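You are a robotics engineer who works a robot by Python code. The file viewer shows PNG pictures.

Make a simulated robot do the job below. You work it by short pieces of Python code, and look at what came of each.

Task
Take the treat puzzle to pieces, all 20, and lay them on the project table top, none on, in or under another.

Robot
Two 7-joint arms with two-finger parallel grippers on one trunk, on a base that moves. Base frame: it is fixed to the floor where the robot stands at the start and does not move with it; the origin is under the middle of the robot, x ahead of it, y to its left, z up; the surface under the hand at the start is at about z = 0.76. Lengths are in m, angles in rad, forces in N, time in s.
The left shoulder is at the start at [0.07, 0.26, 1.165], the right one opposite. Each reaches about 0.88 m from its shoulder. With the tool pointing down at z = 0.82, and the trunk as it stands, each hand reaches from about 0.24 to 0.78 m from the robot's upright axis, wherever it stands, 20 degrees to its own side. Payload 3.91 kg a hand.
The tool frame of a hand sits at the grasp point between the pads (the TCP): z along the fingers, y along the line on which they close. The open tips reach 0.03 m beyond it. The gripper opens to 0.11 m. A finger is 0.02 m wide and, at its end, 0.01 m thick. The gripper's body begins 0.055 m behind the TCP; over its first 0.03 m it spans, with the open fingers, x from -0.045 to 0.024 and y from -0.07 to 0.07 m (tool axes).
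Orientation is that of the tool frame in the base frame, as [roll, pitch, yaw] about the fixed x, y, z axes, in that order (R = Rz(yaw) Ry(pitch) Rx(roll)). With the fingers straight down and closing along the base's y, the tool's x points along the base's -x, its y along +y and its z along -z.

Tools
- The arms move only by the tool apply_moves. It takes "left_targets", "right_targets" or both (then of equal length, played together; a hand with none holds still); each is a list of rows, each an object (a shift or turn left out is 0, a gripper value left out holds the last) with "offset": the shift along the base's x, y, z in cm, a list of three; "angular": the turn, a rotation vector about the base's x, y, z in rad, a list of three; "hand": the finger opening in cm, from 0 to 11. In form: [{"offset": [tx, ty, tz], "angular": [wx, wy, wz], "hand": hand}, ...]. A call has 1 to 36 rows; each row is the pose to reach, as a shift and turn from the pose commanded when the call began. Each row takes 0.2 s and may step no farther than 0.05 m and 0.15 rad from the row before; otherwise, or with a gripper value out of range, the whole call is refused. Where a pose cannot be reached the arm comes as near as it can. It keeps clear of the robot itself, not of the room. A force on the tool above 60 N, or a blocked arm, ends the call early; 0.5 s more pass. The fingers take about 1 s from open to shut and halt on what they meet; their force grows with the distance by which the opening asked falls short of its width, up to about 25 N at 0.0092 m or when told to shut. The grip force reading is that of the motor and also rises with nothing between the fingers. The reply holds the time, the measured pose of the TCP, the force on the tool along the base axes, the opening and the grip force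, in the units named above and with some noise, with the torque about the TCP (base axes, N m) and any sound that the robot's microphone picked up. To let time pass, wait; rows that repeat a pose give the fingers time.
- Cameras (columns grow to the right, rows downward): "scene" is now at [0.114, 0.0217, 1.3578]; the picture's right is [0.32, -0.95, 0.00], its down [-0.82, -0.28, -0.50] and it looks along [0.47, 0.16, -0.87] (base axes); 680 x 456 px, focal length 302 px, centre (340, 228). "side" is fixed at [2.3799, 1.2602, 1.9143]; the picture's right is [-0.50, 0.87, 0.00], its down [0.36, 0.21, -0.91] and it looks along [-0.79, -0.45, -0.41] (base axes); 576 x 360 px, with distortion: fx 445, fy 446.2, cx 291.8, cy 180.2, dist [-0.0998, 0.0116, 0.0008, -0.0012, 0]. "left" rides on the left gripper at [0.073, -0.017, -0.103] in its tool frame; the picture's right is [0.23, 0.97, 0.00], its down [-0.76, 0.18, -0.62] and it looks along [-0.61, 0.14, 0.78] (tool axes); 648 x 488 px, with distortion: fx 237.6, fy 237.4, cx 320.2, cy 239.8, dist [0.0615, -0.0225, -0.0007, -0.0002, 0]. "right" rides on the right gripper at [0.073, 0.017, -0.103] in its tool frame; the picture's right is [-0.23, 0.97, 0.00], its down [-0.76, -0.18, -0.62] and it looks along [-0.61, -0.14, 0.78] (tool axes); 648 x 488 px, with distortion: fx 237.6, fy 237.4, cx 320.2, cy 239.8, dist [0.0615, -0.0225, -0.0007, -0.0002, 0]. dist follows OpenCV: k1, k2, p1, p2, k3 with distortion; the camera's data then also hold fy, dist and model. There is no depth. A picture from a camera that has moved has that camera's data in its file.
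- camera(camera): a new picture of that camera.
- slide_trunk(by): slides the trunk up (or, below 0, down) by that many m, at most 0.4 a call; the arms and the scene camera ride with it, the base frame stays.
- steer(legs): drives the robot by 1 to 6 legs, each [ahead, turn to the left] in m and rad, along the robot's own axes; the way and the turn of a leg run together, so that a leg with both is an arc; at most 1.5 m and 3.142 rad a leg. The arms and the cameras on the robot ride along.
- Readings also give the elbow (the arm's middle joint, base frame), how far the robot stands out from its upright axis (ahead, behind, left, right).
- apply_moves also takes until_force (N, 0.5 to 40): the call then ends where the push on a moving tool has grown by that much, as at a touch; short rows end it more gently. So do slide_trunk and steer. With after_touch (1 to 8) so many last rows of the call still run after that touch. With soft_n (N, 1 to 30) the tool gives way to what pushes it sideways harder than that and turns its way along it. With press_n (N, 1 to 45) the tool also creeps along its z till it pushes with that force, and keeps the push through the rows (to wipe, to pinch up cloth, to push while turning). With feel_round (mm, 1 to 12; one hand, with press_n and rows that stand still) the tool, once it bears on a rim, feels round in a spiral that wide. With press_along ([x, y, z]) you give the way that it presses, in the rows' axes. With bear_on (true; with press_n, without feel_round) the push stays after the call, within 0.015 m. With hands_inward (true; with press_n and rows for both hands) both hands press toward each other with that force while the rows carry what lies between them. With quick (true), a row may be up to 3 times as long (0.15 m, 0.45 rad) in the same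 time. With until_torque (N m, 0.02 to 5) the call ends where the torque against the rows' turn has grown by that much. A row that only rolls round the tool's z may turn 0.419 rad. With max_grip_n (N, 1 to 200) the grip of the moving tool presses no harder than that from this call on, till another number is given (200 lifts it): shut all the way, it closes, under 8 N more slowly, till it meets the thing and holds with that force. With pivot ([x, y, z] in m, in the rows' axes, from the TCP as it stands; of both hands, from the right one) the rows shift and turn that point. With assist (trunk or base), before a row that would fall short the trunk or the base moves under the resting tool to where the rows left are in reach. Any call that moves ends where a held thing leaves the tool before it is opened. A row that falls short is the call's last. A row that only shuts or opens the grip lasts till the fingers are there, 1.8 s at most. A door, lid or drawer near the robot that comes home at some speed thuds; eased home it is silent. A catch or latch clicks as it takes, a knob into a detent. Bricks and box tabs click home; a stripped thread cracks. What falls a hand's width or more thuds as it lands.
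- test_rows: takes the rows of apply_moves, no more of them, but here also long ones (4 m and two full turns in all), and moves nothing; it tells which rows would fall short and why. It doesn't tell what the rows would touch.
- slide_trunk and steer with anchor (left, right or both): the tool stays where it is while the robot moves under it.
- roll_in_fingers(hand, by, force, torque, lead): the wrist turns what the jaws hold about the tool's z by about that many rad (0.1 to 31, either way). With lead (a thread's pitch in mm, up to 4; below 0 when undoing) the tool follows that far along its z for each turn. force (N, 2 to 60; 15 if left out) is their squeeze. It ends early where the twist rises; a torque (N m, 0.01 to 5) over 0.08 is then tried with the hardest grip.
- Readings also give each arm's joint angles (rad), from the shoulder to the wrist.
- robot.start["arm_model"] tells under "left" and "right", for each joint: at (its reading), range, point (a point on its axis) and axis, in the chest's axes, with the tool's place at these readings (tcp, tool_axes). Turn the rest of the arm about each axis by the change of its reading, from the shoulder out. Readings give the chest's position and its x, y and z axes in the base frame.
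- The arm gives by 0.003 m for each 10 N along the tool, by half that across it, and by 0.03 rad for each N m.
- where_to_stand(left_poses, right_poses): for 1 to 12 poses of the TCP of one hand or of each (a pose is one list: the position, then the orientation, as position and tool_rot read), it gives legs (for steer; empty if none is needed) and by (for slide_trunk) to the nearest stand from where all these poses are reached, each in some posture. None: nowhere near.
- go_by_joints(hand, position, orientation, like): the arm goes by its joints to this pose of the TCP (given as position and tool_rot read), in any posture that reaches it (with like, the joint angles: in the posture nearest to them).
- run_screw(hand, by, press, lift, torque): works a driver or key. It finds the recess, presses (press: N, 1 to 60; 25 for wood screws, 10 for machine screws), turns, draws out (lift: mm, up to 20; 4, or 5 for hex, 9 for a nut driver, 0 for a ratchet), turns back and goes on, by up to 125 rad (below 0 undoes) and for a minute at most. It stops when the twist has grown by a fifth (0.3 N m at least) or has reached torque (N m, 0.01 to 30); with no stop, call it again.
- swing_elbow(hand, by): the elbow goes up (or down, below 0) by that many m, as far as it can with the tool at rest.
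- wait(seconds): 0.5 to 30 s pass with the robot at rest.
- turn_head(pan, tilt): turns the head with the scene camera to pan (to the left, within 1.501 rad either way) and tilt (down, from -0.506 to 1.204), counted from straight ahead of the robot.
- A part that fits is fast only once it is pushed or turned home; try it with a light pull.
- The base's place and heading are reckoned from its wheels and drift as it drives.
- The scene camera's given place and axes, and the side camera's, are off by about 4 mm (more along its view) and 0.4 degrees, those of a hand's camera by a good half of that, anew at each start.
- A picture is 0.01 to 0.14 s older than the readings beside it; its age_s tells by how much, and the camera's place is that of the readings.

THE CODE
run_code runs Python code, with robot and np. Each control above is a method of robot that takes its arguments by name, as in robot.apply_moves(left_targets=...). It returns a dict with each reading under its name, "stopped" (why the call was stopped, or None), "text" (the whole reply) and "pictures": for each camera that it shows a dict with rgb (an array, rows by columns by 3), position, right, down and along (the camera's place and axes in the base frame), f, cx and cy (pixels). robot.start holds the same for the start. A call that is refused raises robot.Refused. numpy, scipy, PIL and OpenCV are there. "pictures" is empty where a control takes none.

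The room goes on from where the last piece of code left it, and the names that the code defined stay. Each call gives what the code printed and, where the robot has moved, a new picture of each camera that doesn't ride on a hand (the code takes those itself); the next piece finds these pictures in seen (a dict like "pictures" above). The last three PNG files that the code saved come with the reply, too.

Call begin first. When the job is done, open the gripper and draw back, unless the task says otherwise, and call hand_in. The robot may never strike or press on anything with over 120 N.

Request:
begin()

```text
The code runs in /workdir/runs/start0.
time: 0.0
left_position: [0.4314, 0.4643, 1.0986]
left_tool_rot: [3.14, 0.0, 3.142]
left_force: [0.6, 0.5, 0.2]
left_moment: [-0.02, 0.0, 0.0]
left_grip_width: 0.1098
left_grasp_force: 0.1
left_joint angles: [-0.372, 2.316, 0.401, 1.925, -1.22, 0.606, 2.328]
left_elbow: [0.1955, 0.5298, 1.4004]
right_position: [0.4568, -0.0066, 1.0481]
right_tool_rot: [-3.141, 0.0, 3.141]
right_force: [-0.5, -0.6, 0.2]
right_moment: [0.01, 0.01, -0.01]
right_grip_width: 0.1101
right_grasp_force: 0.1
right_joint angles: [2.044, 0.038, -1.696, 1.738, -1.382, 0.447, -3.0]
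right_elbow: [0.4104, -0.2458, 1.335]
trunk travel left (down, up): [-0.675, 0.265]
robot x, y, heading: [-0.0023, -0.0036, -0.008]
stands out: [0.502, 0.284, 0.614, 0.323]
chest position: [-0.0002, 0.0003, 1.1655]
chest axes: [[1.0, 0.0, -0.0002], [0.0, 1.0, -0.0002], [0.0002, 0.0002, 1.0]]
head pan, tilt: [0.325, 1.047]
at 0 s; pictures: scene, side
```

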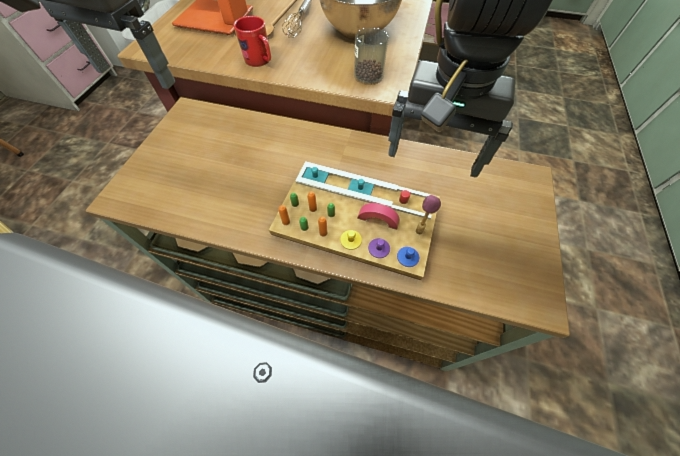

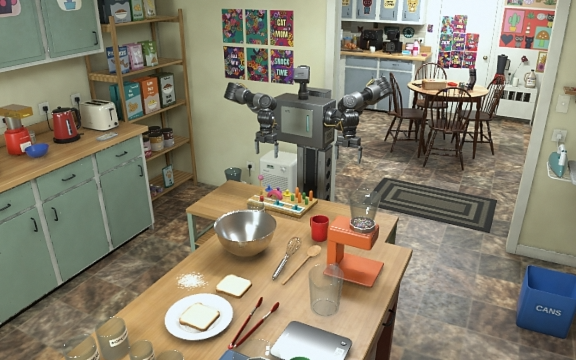

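```python
from PIL import Image
import cv2, json
print(robot.start.keys())
def save(p,name,scale=1,crop=None):
    im=Image.fromarray(np.asarray(p['rgb']).astype(np.uint8))
    if crop: im=im.crop(crop)
    if scale!=1: im=im.resize((int(im.width*scale),int(im.height*scale)),Image.BICUBIC)
    im.save(name)
s=robot.camera(camera='scene')
print(s.keys()); 
ps=s['pictures']['scene']
print({k:v for k,v in ps.items() if k!='rgb'})
save(ps,'s.png',5,(250,140,460,300))
r=robot.camera(camera='right')['pictures']['right']
print({k:v for k,v in r.items() if k!='rgb'})
save(r,'r.png',2)
l=robot.camera(camera='left')['pictures']['left']
save(l,'l.png',2)
print(robot.start['arm_model'])
```

```text
dict_keys(['stopped', 'text', 'time', 'left_position', 'left_tool_rot', 'left_force', 'left_moment', 'left_grip_width', 'left_grasp_force', 'left_joint angles', 'left_elbow', 'right_position', 'right_tool_rot', 'right_force', 'right_moment', 'right_grip_width', 'right_grasp_force', 'right_joint angles', 'right_elbow', 'trunk travel left (down, up)', 'robot x, y, heading', 'stands out', 'chest position', 'chest axes', 'head pan, tilt', 'pictures', 'arm_model'])
dict_keys(['stopped', 'text', 'taken', 'pictures'])
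{'position': array([0.114 , 0.0217, 1.3578]), 'right': array([ 3.183e-01, -9.480e-01,  1.000e-04]), 'down': array([-0.8213, -0.2758, -0.4995]), 'along': array([ 0.4735,  0.1588, -0.8663]), 'f': 301.9, 'cx': 340.0, 'cy': 228.0, 'age_s': 0.045}
{'position': array([0.3847, 0.0099, 1.1512]), 'right': array([0.2286, 0.9736, 0.0021]), 'down': array([ 0.7609, -0.18  ,  0.6234]), 'along': array([ 0.6073, -0.1409, -0.7819]), 'f': 237.6, 'cx': 320.2, 'cy': 239.8, 'fy': 237.4, 'dist': array([ 0.0615, -0.0225, -0.0007, -0.0002,  0.    ]), 'model': 'radial', 'age_s': 0.029}
{'left': {'at': [-0.37263, 2.3157, 0.40108, 1.92475, -1.22033, 0.60493, 2.32862], 'range': [[-1.15192, 2.96706], [-0.40143, 2.56563], [-2.56563, 2.56563], [0.03491, 2.51327], [-1.46608, 1.46608], [-2.00713, 2.00713], [-3.00197, 3.00197]], 'point': [[0.0698, 0.1876, 0.0001], [0.0698, 0.2599, 0.0001], [0.0978, 0.3434, 0.0718], [0.193, 0.5298, 0.237], [0.4001, 0.4316, 0.1892], [0.4304, 0.4637, 0.1254], [0.4304, 0.4637, 0.0704]], 'axis': [[0.0, -1.0, -0.0002], [0.9315, 0.0001, -0.3638], [-0.2466, -0.7351, -0.6316], [0.1175, 0.6242, -0.7724], [-0.5648, -0.5977, -0.569], [-0.7268, 0.6868, -0.0001], [-0.0003, -0.0002, 1.0]], 'slides': [False, False, False, False, False, False, False], 'tcp': [0.4304, 0.4637, -0.0646], 'tool_axes': [[-1.0, -0.0008, -0.0003], [-0.0008, 1.0, 0.0002], [0.0003, 0.0002, -1.0]]}, 'right': {'at': [2.04308, 0.0377, -1.69594, 1.73765, -1.38282, 0.44733, -2.9997], 'range': [[-1.15192, 2.96706], [-0.40143, 2.56563], [-2.56563, 2.56563], [0.03491, 2.51327], [-1.46608, 1.46608], [-2.00713, 2.00713], [-3.00197, 3.00197]], 'point': [[0.0698, -0.188, 0.0], [0.0698, -0.2604, 0.0], [0.1708, -0.2647, 0.0516], [0.4093, -0.2439, 0.1692], [0.4233, -0.0116, 0.1435], [0.4565, -0.0069, 0.0736], [0.4565, -0.0069,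 0.0186]], 'axis': [[0.0, -1.0, -0.0002], [0.455, 0.0002, -0.8905], [0.8899, -0.0378, 0.4547], [-0.4472, 0.1246, 0.8857], [0.8925, 0.1275, 0.4327], [-0.1415, 0.9899, 0.0002], [0.0002, 0.0002, -1.0]], 'slides': [False, False, False, False, False, False, False], 'tcp': [0.4566, -0.0068, -0.1164], 'tool_axes': [[-1.0, -0.0001, -0.0002], [-0.0001, 1.0, 0.0002], [0.0002, 0.0002, -1.0]]}}
at 0 s; pictures: s.png, r.png, l.png
```

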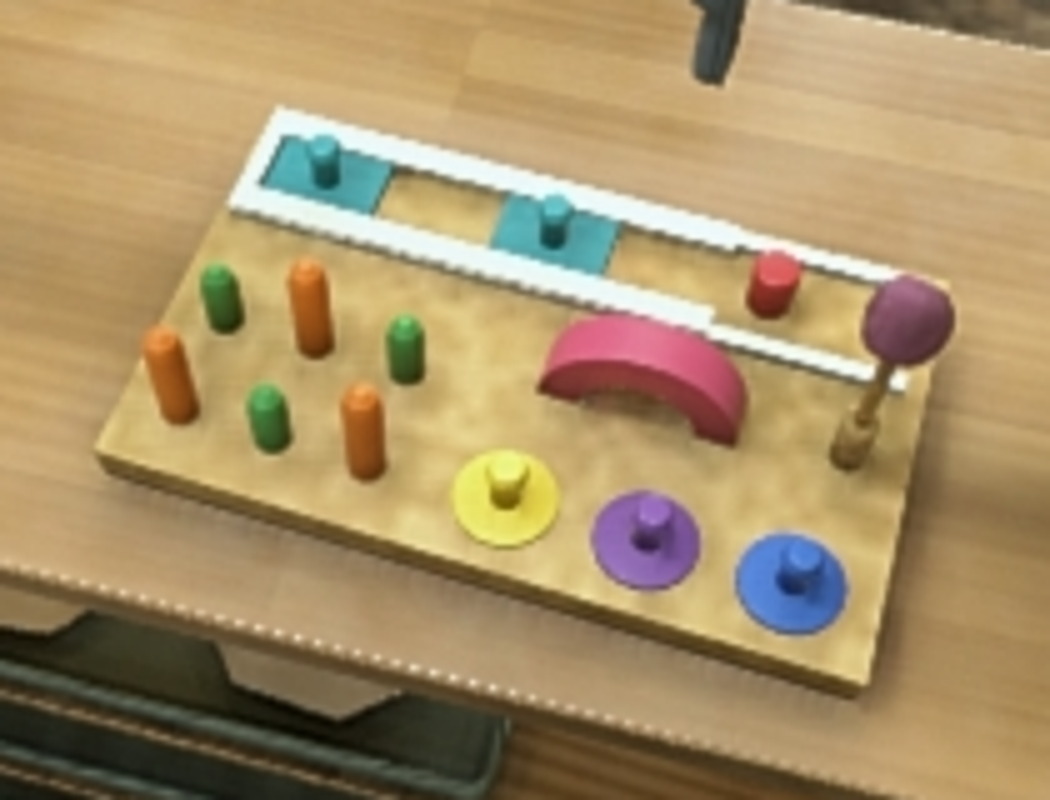

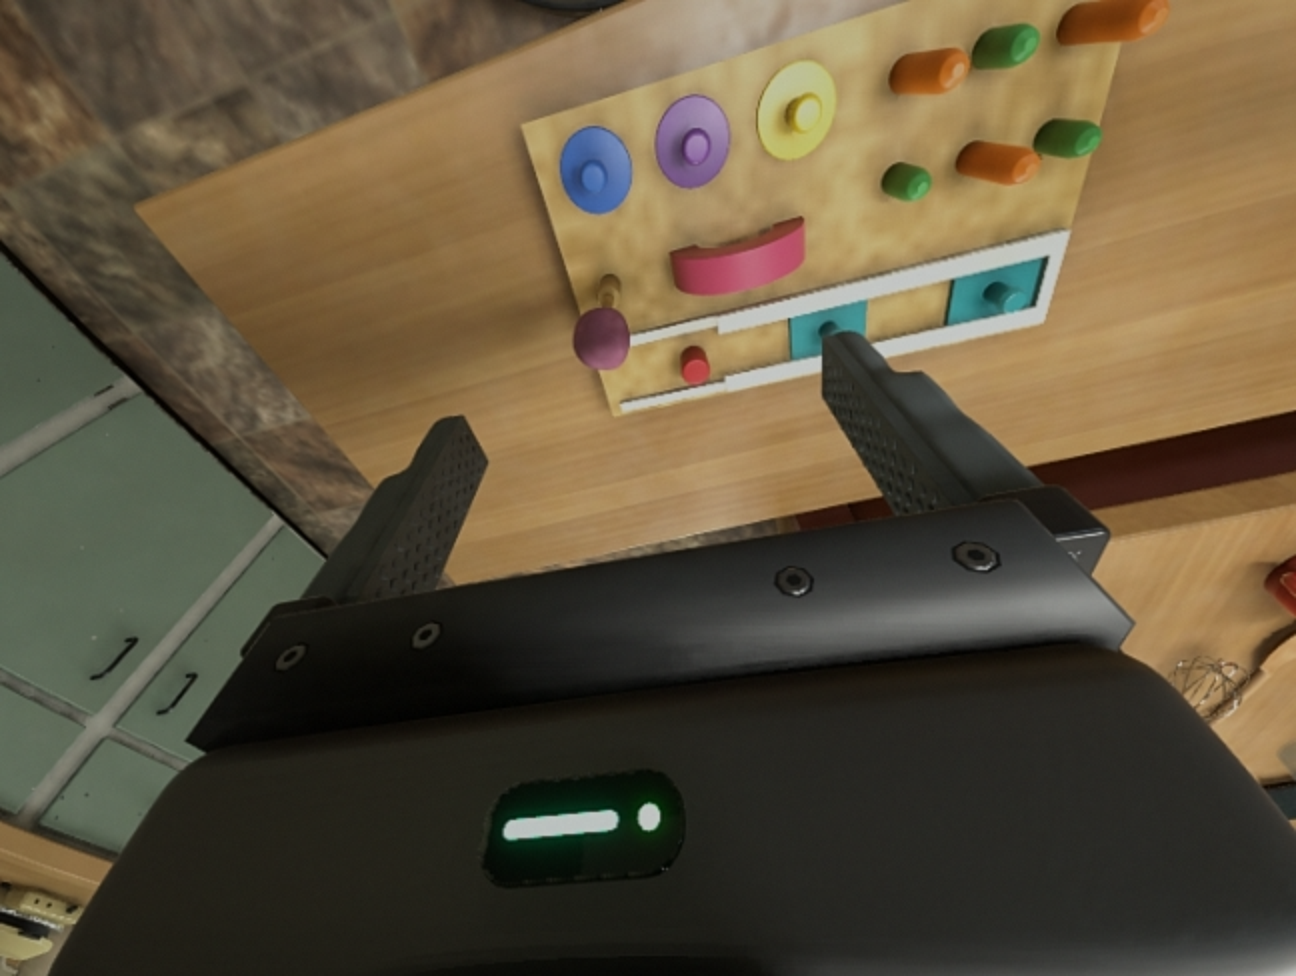

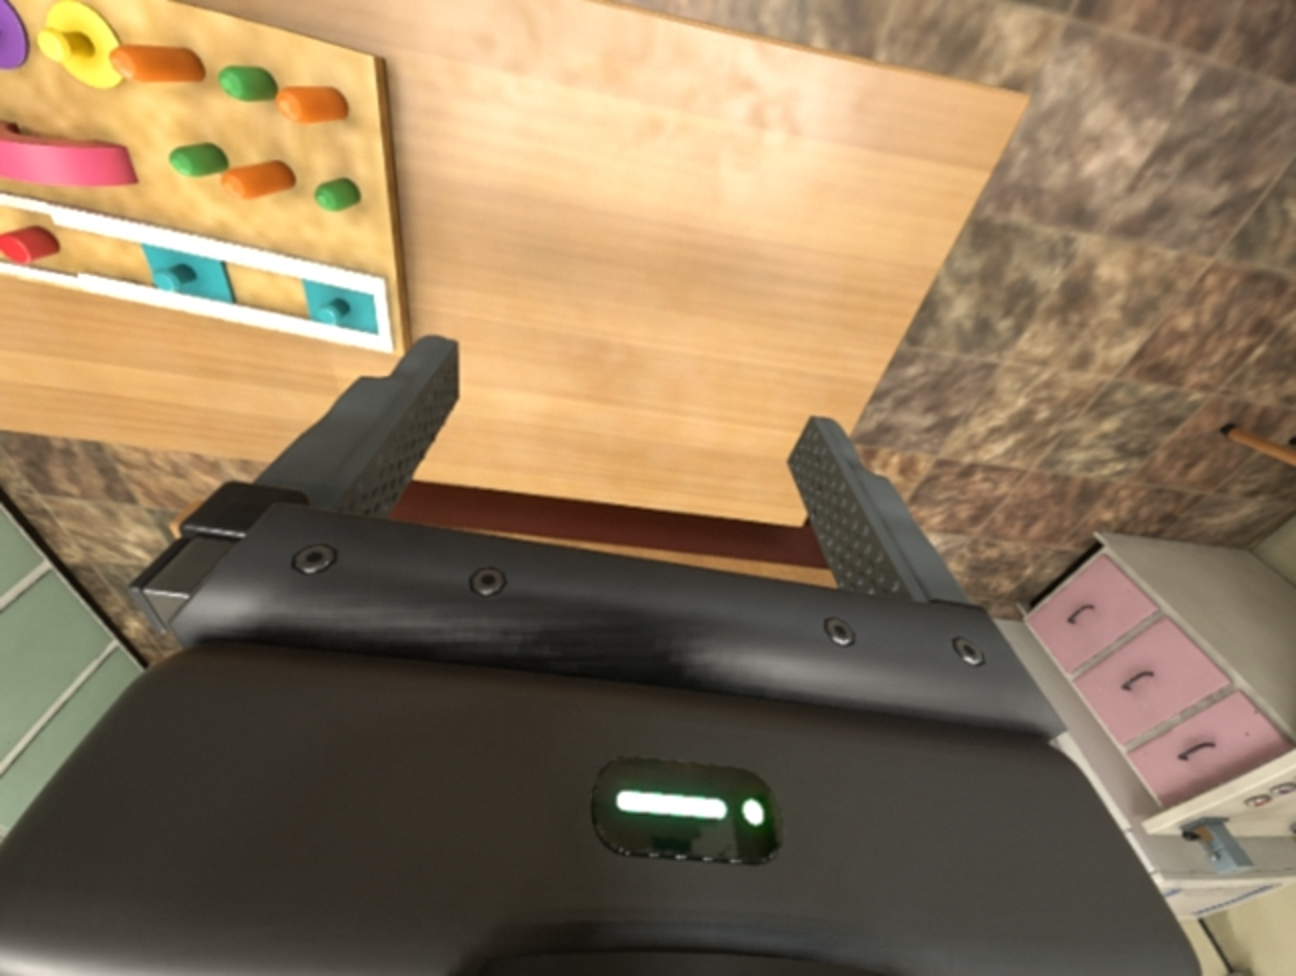

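```python
from scipy.spatial.transform import Rotation as Rot
def Kd(p):
    K=np.array([[p['f'],0,p['cx']],[0,p.get('fy',p['f']),p['cy']],[0,0,1.]])
    d=np.array(p['dist'],float) if 'dist' in p else np.zeros(5)
    return K,d
def Rc(p):
    M=np.array([p['right'],p['down'],p['along']],float)
    U,_,Vt=np.linalg.svd(M); return U@Vt
def ray(p,u,v):
    K,d=Kd(p)
    x=cv2.undistortPointsIter(np.array([[[u,v]]],float),K,d,None,None,(3,50,1e-9))[0,0]
    r=Rc(p).T@np.array([x[0],x[1],1]); return np.array(p['position'],float),r/np.linalg.norm(r)
def onz(p,u,v,z):
    o,r=ray(p,u,v); return o+r*(z-o[2])/r[2]
def proj(p,X):
    K,d=Kd(p); X=np.atleast_2d(np.array(X,float))
    Y=(X-p['position'])@Rc(p).T
    x=Y[:,0]/Y[:,2]; y=Y[:,1]/Y[:,2]; r2=x*x+y*y
    k1,k2,p1,p2,k3=d
    c=1+k1*r2+k2*r2**2+k3*r2**3
    xd=x*c+2*p1*x*y+p2*(r2+2*x*x); yd=y*c+p1*(r2+2*y*y)+2*p2*x*y
    out=np.stack([K[0,0]*xd+K[0,2],K[1,1]*yd+K[1,2]],1)
    out[(Y[:,2]<=0)|(r2>4.5)]=-1e4
    return out
def tri(obs):
    A=np.zeros((3,3));b=np.zeros(3);L=[]
    for p,u,v in obs:
        o,r=ray(p,u,v); M=np.eye(3)-np.outer(r,r); A+=M;b+=M@o;L.append((o,M))
    X=np.linalg.solve(A,b); return X,[float(np.linalg.norm(M@(X-o))) for o,M in L]
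np.set_printoptions(precision=4,suppress=True)
for uv in [(87,210),(181,97),(551,167),(569,335)]: print(onz(ps,*uv,0.76))
def S(u,v): return (ps,250+u/5-.4,140+v/5-.4)
def R2(p,u,v): return (p,u/2-.25,v/2-.25)
print('tbl corner',tri([(ps,569,334),R2(r,137,206)]), tri([(ps,87,210),R2(l,1028,96)]))
for n,a,b in [('blue',(803,555),(592,180)),('purple',(655,512),(696,148)),('yellow',(508,468),(806,112)),('red',(777,268),(696,371)),('teal',(323,147),(1010,302)),('ball',(908,320),(601,339)),('corner',(868,680),(523,123)),('corner2',(947,283),(614,416)),('org',(361,394),(957,68)),('grn',(406,325),(921,183))]:
    print(n,tri([S(*a),R2(r,*b)]))
```

```text
[0.2967 0.7146 0.76  ]
[0.7234 0.7374 0.76  ]
[ 0.7872 -0.3282  0.76  ]
[ 0.3569 -0.3553  0.76  ]
tbl corner (array([ 0.3682, -0.3699,  0.7362]), [0.0005424280409856081, 0.0005424280409855423]) (array([0.3002, 0.7209, 0.7527]), [0.0020463674992356666, 0.0020463674992356557])
blue (array([ 0.42  , -0.0299,  0.7888]), [0.00018962844829152037, 0.00018962844829153552])
purple (array([0.4184, 0.0354, 0.7922]), [0.0019009408242768025, 0.0019009408242768161])
yellow (array([0.4163, 0.0994, 0.7977]), [0.001621745583364604, 0.0016217455833645949])
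red (array([0.569 , 0.0135, 0.7802]), [0.0014682362188908492, 0.0014682362188908641])
teal (array([0.5591, 0.238 , 0.7976]), [0.0027933579472370997, 0.002793357947237017])
ball (array([ 0.4916, -0.0403,  0.8672]), [0.0005202130828151145, 0.0005202130828150966])
corner (array([ 0.3838, -0.0678,  0.7664]), [0.0017993787592946312, 0.0017993787592946256])
corner2 (array([ 0.6178, -0.0715,  0.7408]), [4.966850086684774e-05, 4.966850086683415e-05])
org (array([0.4133, 0.1632, 0.8306]), [0.002309275285980163, 0.002309275285980093])
grn (array([0.4654, 0.1625, 0.8089]), [0.0022880003040945136, 0.002288000304094501])
at 0 s; pictures: none, as the robot has not moved
```

```python
ST=dict(robot.start)
def upd(r):
    global ST
    if 'right_position' in r: ST=r
    return r
def pos(h): return np.array(ST[h+'_position'],float)
def rot(h): return Rot.from_euler('xyz',ST[h+'_tool_rot'])
def frc(h): return np.array(ST[h+'_force'],float)
R0=Rot.from_euler('xyz',[np.pi,0,np.pi])
def RD(yaw=0,pitch=0,roll=0):
    # degrees. yaw about z; pitch about own y first (positive: fingers point back toward the camera side)
    return Rot.from_euler('z',yaw,degrees=True)*Rot.from_euler('y',pitch,degrees=True)*Rot.from_euler('x',roll,degrees=True)*R0
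def rows_to(h,wps,step=0.04,astep=0.13,hold=0):
    p0=pos(h);r0=rot(h);rows=[];pp=p0;rp=r0
    for w in wps:
        p=np.array(w[0],float) if w[0] is not None else pp
        r=w[1] if len(w)>1 and w[1] is not None else rp
        g=w[2] if len(w)>2 else None
        dv=(r*rp.inv()).as_rotvec()
        n=max(1,int(np.ceil(max(np.linalg.norm(p-pp)/step,np.linalg.norm(dv)/astep))))
        for i in range(1,n+1):
            q=pp+(p-pp)*i/n; rr=Rot.from_rotvec(dv*i/n)*rp
            row={'offset':[float(x) for x in (q-p0)*100],'angular':[float(x) for x in (rr*r0.inv()).as_rotvec()]}
            if g is not None: row['hand']=float(g*100)
            rows.append(row)
        pp=p;rp=r
    rows+= [dict(rows[-1]) for _ in range(hold)]
    return rows
def brief(h,r=None):
    r=r or ST
    e=rot(h)*R0.inv()
    print(h,'t',r['time'],'p',pos(h),'ypr',np.round(e.as_euler('ZYX',degrees=True),1),'F',r[h+'_force'],'M',r[h+'_moment'],'w',r[h+'_grip_width'],'gf',r[h+'_grasp_force'],'STOP:' if r['stopped'] else '',r['stopped'] or '')
    ex=[ln for ln in r['text'].split('\n') if not any(ln.startswith(k) for k in ['time','left_','right_','trunk travel','robot x','stands out','chest','head pan'])]
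    if ex: print('   ',ex)
def go(h,p=None,r=None,g=None,step=0.04,astep=0.13,hold=0,quiet=False,wps=None,**kw):
    rows=rows_to(h,wps or [(p,r,g)],step,astep,hold)
    if len(rows)>36: raise Exception('too many rows %d'%len(rows))
    res=upd(robot.apply_moves(**{h+'_targets':rows},**kw))
    if not quiet or res['stopped']: brief(h)
    return res
def grip(h,g,n=1,quiet=False,**kw):
    res=upd(robot.apply_moves(**{h+'_targets':[{'hand':float(g*100)}]*n},**kw))
    if not quiet: brief(h)
    return res
def test(h,wps):
    rows=rows_to(h,wps,step=0.1,astep=0.3)
    t=robot.test_rows(**{h+'_targets':rows}); print(t['text']); return t
def cam(c): return robot.camera(camera=c)['pictures'][c]
V=[]
test('right',[([0.46,0.0,0.97],RD(0,15)),([0.46,0.2,0.97],RD(0,15))])
```

```text
right hand would fall short: row 3 (row 3: the arm would meet the robot's body; short by 0.08 m and 0.0 rad; no clear posture reaches the last pose from here; it does with the tool turned by [0.244, 0.0, -0.07] rad about the base axes; with assist the robot looks for a place from which the rows are in reach)
at 0 s; pictures: scene, side
```

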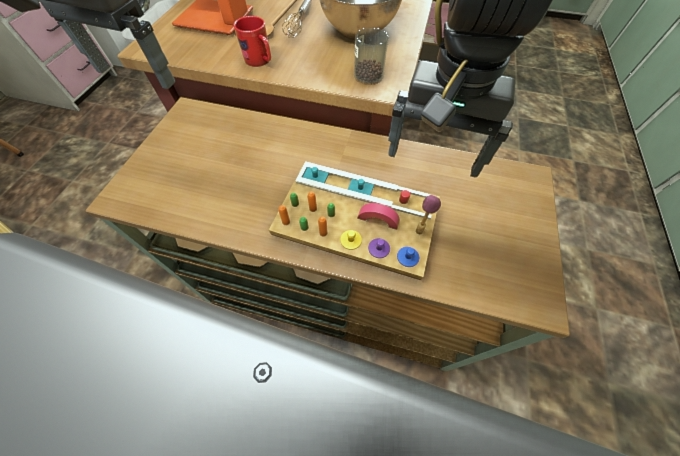

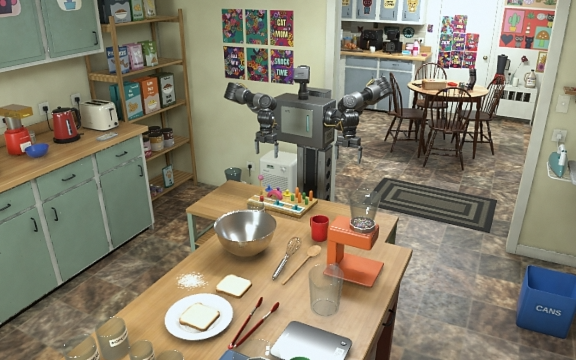

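```python
test('right',[([0.46,-0.03,0.96],RD(0,15)),([0.46,0.05,0.96],RD(0,15)),([0.54,0.05,0.96],RD(0,15))])
go('right',[0.46,-0.03,0.96],RD(0,15),hold=2); a=cam('right'); V.append(a); save(a,'a.png',2)
go('right',[0.46,0.06,0.96],RD(0,15),hold=2); b=cam('right'); V.append(b); save(b,'b.png',2)
go('right',[0.55,0.03,0.95],RD(0,15),hold=2); c=cam('right'); V.append(c); save(c,'c.png',2)
```

```text
every row is in reach
right t 1.5 p [ 0.4593 -0.0293  0.9613] ypr [ 0. 15.  0.] F [0.0, -0.3, -0.4] M [0.01, -0.01, -0.03] w 0.1101 gf 0.1  
    ["right joints allow a turn about the tool's z of: [6.109, 0.0]"]
right t 2.8 p [0.4594 0.059  0.9585] ypr [ 0. 15.  0.] F [0.5, 0.3, 0.2] M [0.05, -0.01, 0.0] w 0.1101 gf 0.0  
    ["right joints allow a turn about the tool's z of: [6.109, -0.349]"]
right t 4.1 p [0.553  0.0323 0.9516] ypr [ 0.1 15.   0. ] F [-0.1, -0.2, -0.2] M [0.01, -0.01, 0.0] w 0.1101 gf 0.1  
    ["right joints allow a turn about the tool's z of: [6.283, 0.0]"]
at 4 s; pictures: scene, side, a.png, b.png, c.png
```

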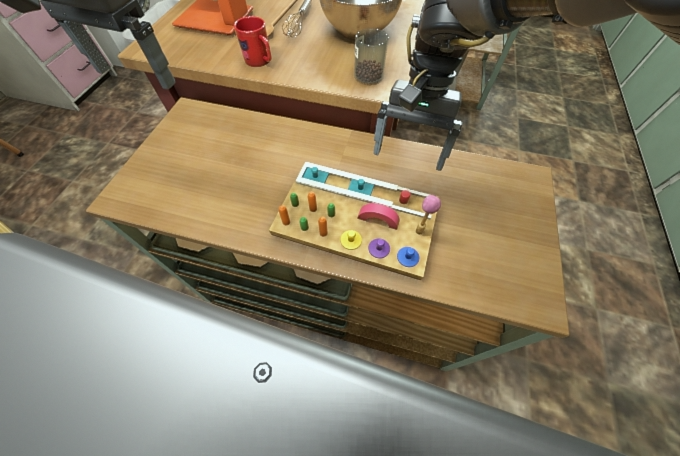

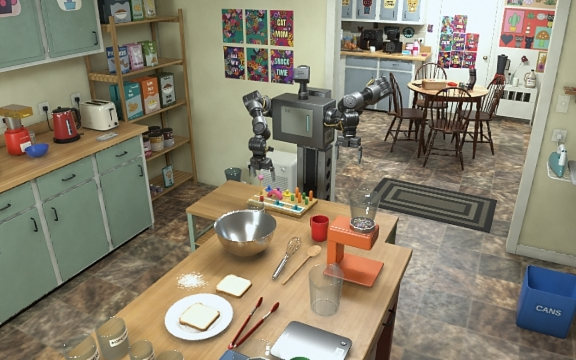

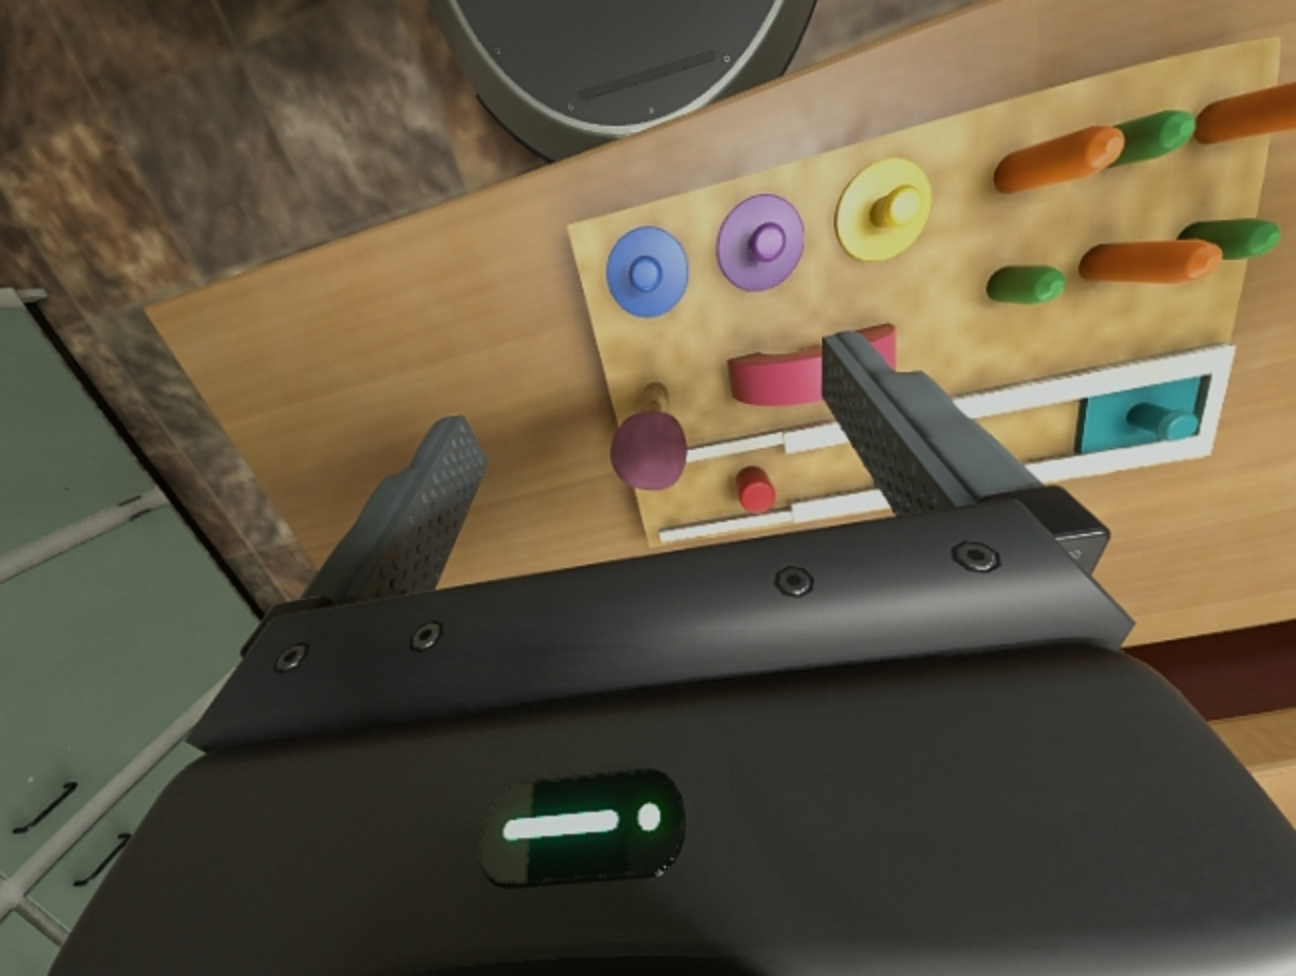

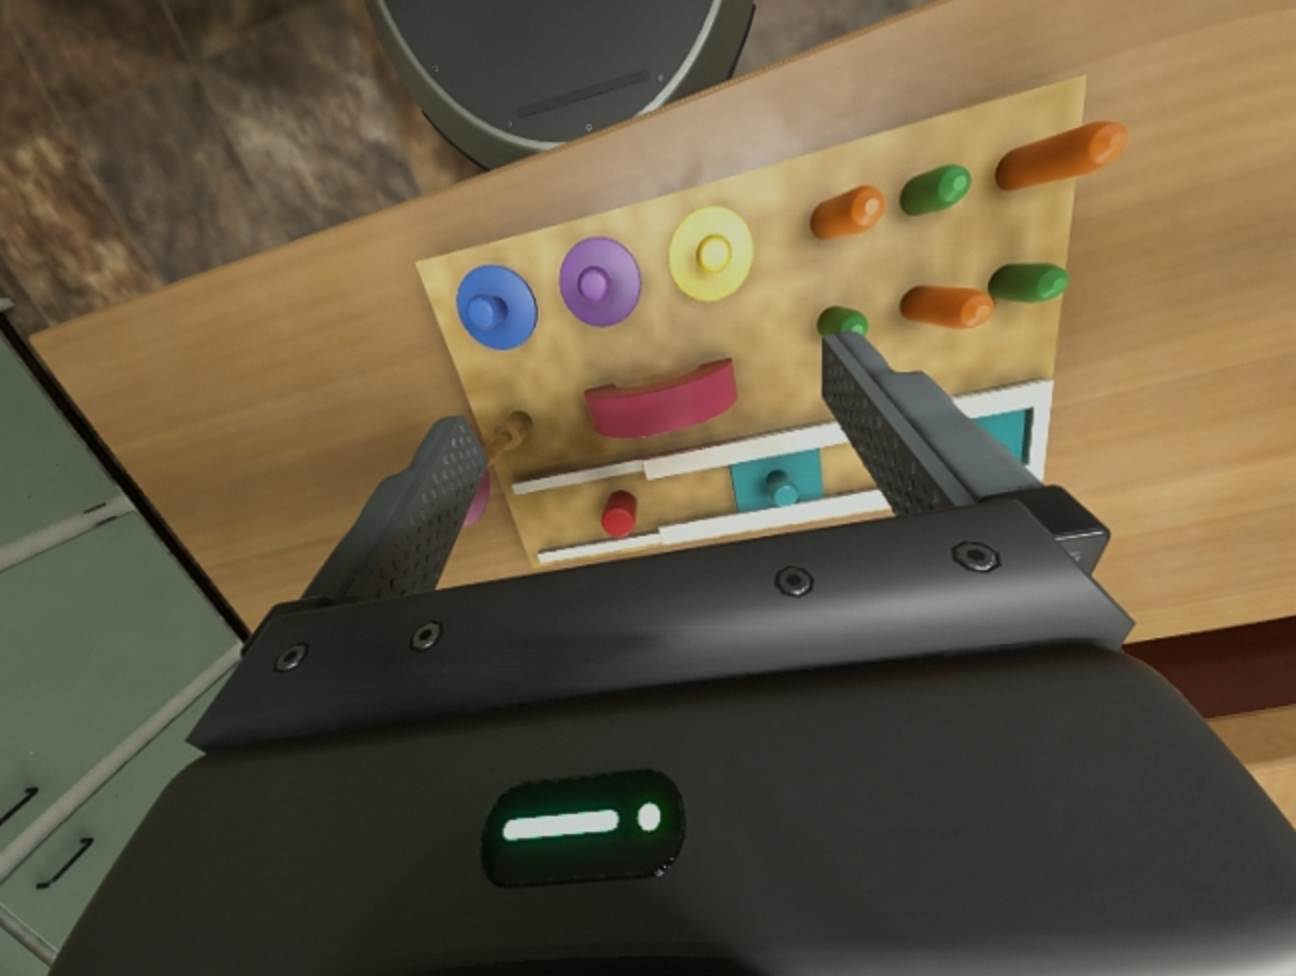

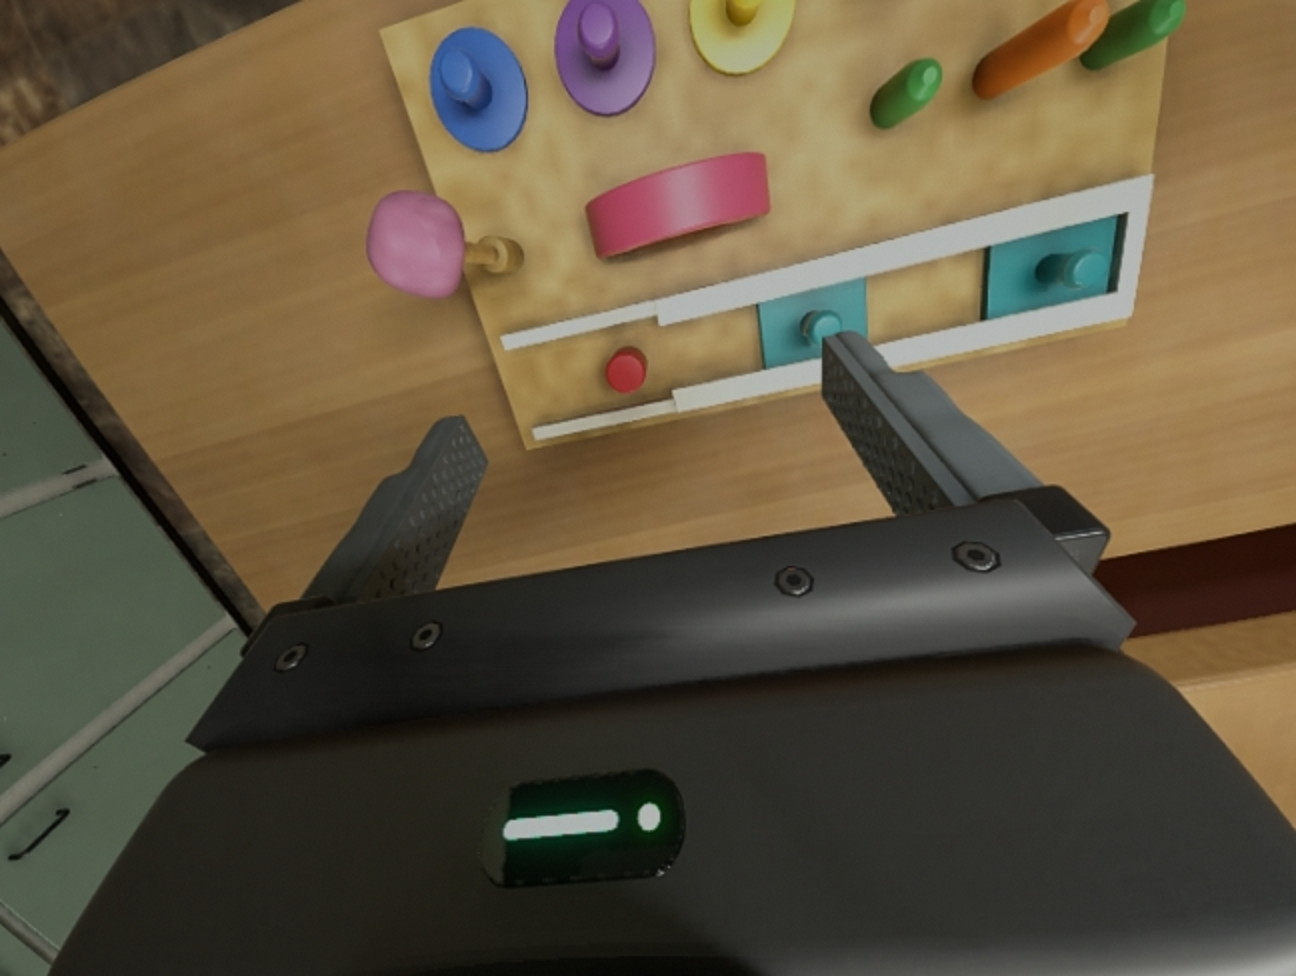

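```python
F={
'blue top':[(a,645,274),(b,482,313),(c,457,64)],
'purple top':[(a,768,241),(b,593,285),(c,596,21)],
'yellow top':[(a,902,205),(b,714,254)],
'red top':[(a,758,497),(b,618,522),(c,626,372)],
'teal2 top':[(a,1180,427),(c,1086,269)],
'teal1 top':[(b,784,494),(c,823,329)],
'ball':[(a,649,450),(c,416,243)],
'cornerA':[(a,568,226),(b,416,263),(c,380,30)],
'cornerB':[(a,650,547),(b,533,567),(c,527,449)],
'cornerC':[(a,1280,37),(b,1086,74)],
'rail end near':[(b,513,485),(c,501,337)],
'rail end far':[(a,660,531),(b,538,553),(c,532,429)],
'rail lip near':[(a,785,453),(b,646,480),(c,659,326)],
'rail lip far':[(a,791,506),(b,659,528),(c,673,391)],
'rail corner':[(a,1236,345),(b,1054,379),(c,1154,174)],
'o1 top':[(a,1110,145),(b,872,205)],
'g1 top':[(a,1186,126),(b,961,183)],
'g2 top':[(a,1055,285),(c,929,71)],
'o2 top':[(a,1210,259),(b,983,312)],
'g3 top':[(a,1272,236),(b,1060,283)],
'tbl corner':[(a,144,307),(b,29,338)],
'arch c1':[(b,731,360),(a,894,324)],
}
for k,v in F.items():
    X,e=tri([R2(*o) for o in v]); print(k,X,np.round(np.array(e)*1000,1))
for i in range(4):
    upd(robot.wait(seconds=0.5)); brief('right')
```

```text
blue top [ 0.4168 -0.025   0.8171] [1.1 0.8 1.1]
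purple top [0.4162 0.0353 0.8151] [0.5 0.6 0.4]
yellow top [0.4159 0.0979 0.8085] [0.5 0.5]
red top [0.5536 0.0147 0.813 ] [0.5 0.6 0.2]
teal2 top [0.5535 0.2325 0.8125] [0.4 0.4]
teal1 top [0.554  0.1175 0.813 ] [0.7 0.7]
ball [ 0.4834 -0.0353  0.8893] [0.2 0.2]
cornerA [ 0.3851 -0.0635  0.786 ] [0.2 0.3 0.3]
cornerB [ 0.5928 -0.0625  0.7855] [0.4 0.4 0.1]
cornerC [0.3817 0.2796 0.7779] [0.2 0.2]
rail end near [ 0.5234 -0.0519  0.7943] [0.2 0.2]
rail end far [ 0.5788 -0.0526  0.791 ] [1.1 0.4 0.6]
rail lip near [0.5359 0.0361 0.7951] [0.9 0.7 0.2]
rail lip far [0.5733 0.0367 0.7943] [0.3 0.4 0.3]
rail corner [0.522  0.2717 0.7911] [0.2 0.6 0.4]
o1 top [0.4134 0.1623 0.8379] [0.2 0.2]
g1 top [0.4132 0.2076 0.8158] [0.7 0.7]
g2 top [0.4646 0.1587 0.8225] [0.3 0.3]
o2 top [0.4665 0.2086 0.8366] [1.3 1.3]
g3 top [0.4658 0.2535 0.8147] [0.9 0.9]
tbl corner [ 0.371  -0.342   0.7679] [0.3 0.3]
arch c1 [0.4721 0.1003 0.794 ] [0.4 0.4]
right t 4.6 p [0.5531 0.0323 0.9515] ypr [ 0. 15.  0.] F [-1.2, -0.4, -0.3] M [0.04, 0.01, -0.02] w 0.1101 gf 0.0  
right t 5.1 p [0.5532 0.0322 0.9514] ypr [ 0. 15.  0.] F [0.2, 0.5, 0.2] M [-0.02, 0.0, -0.03] w 0.1101 gf 0.2  
right t 5.6 p [0.5532 0.0322 0.9514] ypr [ 0. 15.  0.] F [0.2, 0.0, -0.2] M [0.0, -0.02, -0.02] w 0.1101 gf 0.1  
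right t 6.2 p [0.5532 0.0322 0.9514] ypr [ 0. 15.  0.] F [-0.9, -0.1, 0.4] M [0.0, 0.0, 0.05] w 0.1101 gf 0.0
at 6 s; pictures: scene, side
```

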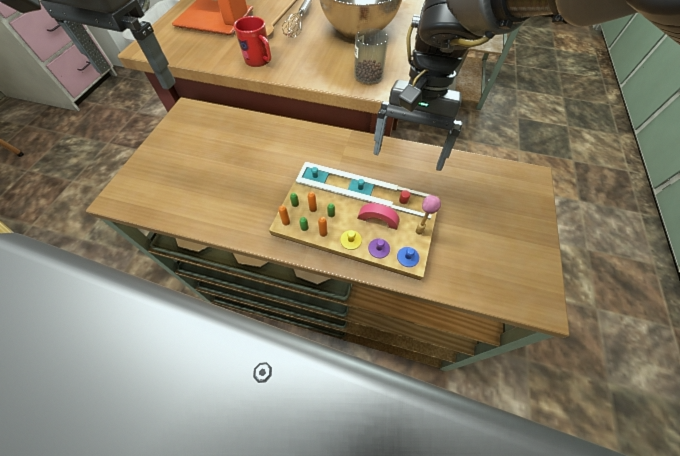

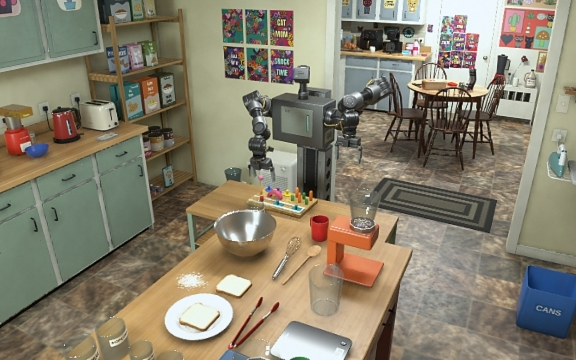

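```python
go('right',[0.50,-0.16,0.97],RD(0,0),hold=1)
test('left',[([0.46,0.30,0.96],RD(0,15)),([0.46,0.17,0.96],RD(0,15)),([0.54,0.22,0.95],RD(0,15))])
go('left',[0.46,0.29,0.95],RD(0,15),hold=2); la=cam('left'); save(la,'a.png',2)
go('left',[0.46,0.18,0.95],RD(0,15),hold=2); lb=cam('left'); save(lb,'b.png',2)
go('left',[0.53,0.22,0.94],RD(0,15),hold=2); lc=cam('left'); save(lc,'c.png',2)
```

```text
right t 7.9 p [ 0.5049 -0.1279  0.9665] ypr [-0.4  2.5 -0.1] F [-0.3, -0.9, -0.3] M [-0.02, -0.04, 0.0] w 0.1101 gf 0.1  
    ['right hand out of reach, approached as far as the arm can: row 6 (row 6: joint 3, 7 at its end (1 is at the shoulder); short by 0.034 m and 0.035 rad)', "right joints allow a turn about the tool's z of: [6.283, 0.0]"]
left hand would fall short: row 4, 5, 6 (row 4: joint 1, 2 at its end (1 is at the shoulder); short by 0.026 m and 0.0 rad; another posture of the arm reaches the last pose; with assist the robot looks for a place from which the rows are in reach)
left t 10.0 p [0.4585 0.2904 0.9501] ypr [-0.1 15.  -0.1] F [0.7, 0.1, 0.8] M [-0.01, 0.01, -0.03] w 0.1098 gf 0.1  
    ["left joints allow a turn about the tool's z of: [5.76, -0.175]"]
left t 10.7 p [0.4593 0.2661 0.95  ] ypr [ 0.  14.9 -0.1] F [-0.4, -1.0, -0.1] M [0.01, 0.02, 0.04] w 0.1098 gf 0.0  
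    ['left hand out of reach, approached as far as the arm can: row 1 (row 1: joint 1, 2 at its end (1 is at the shoulder); short by 0.011 m and 0.0 rad)', "left joints allow a turn about the tool's z of: [5.76, -0.175]"]
left t 11.1 p [0.4599 0.2661 0.9497] ypr [-0.1 14.9 -0.1] F [-0.8, 0.0, -0.3] M [0.02, 0.03, -0.02] w 0.1098 gf 0.1  
    ['left hand out of reach, approached as far as the arm can: row 1 (row 1: joint 1, 2 at its end (1 is at the shoulder); short by 0.027 m and 0.0 rad)', "left joints allow a turn about the tool's z of: [5.76, -0.175]"]
at 11 s; pictures: scene, side, a.png, b.png, c.png
```

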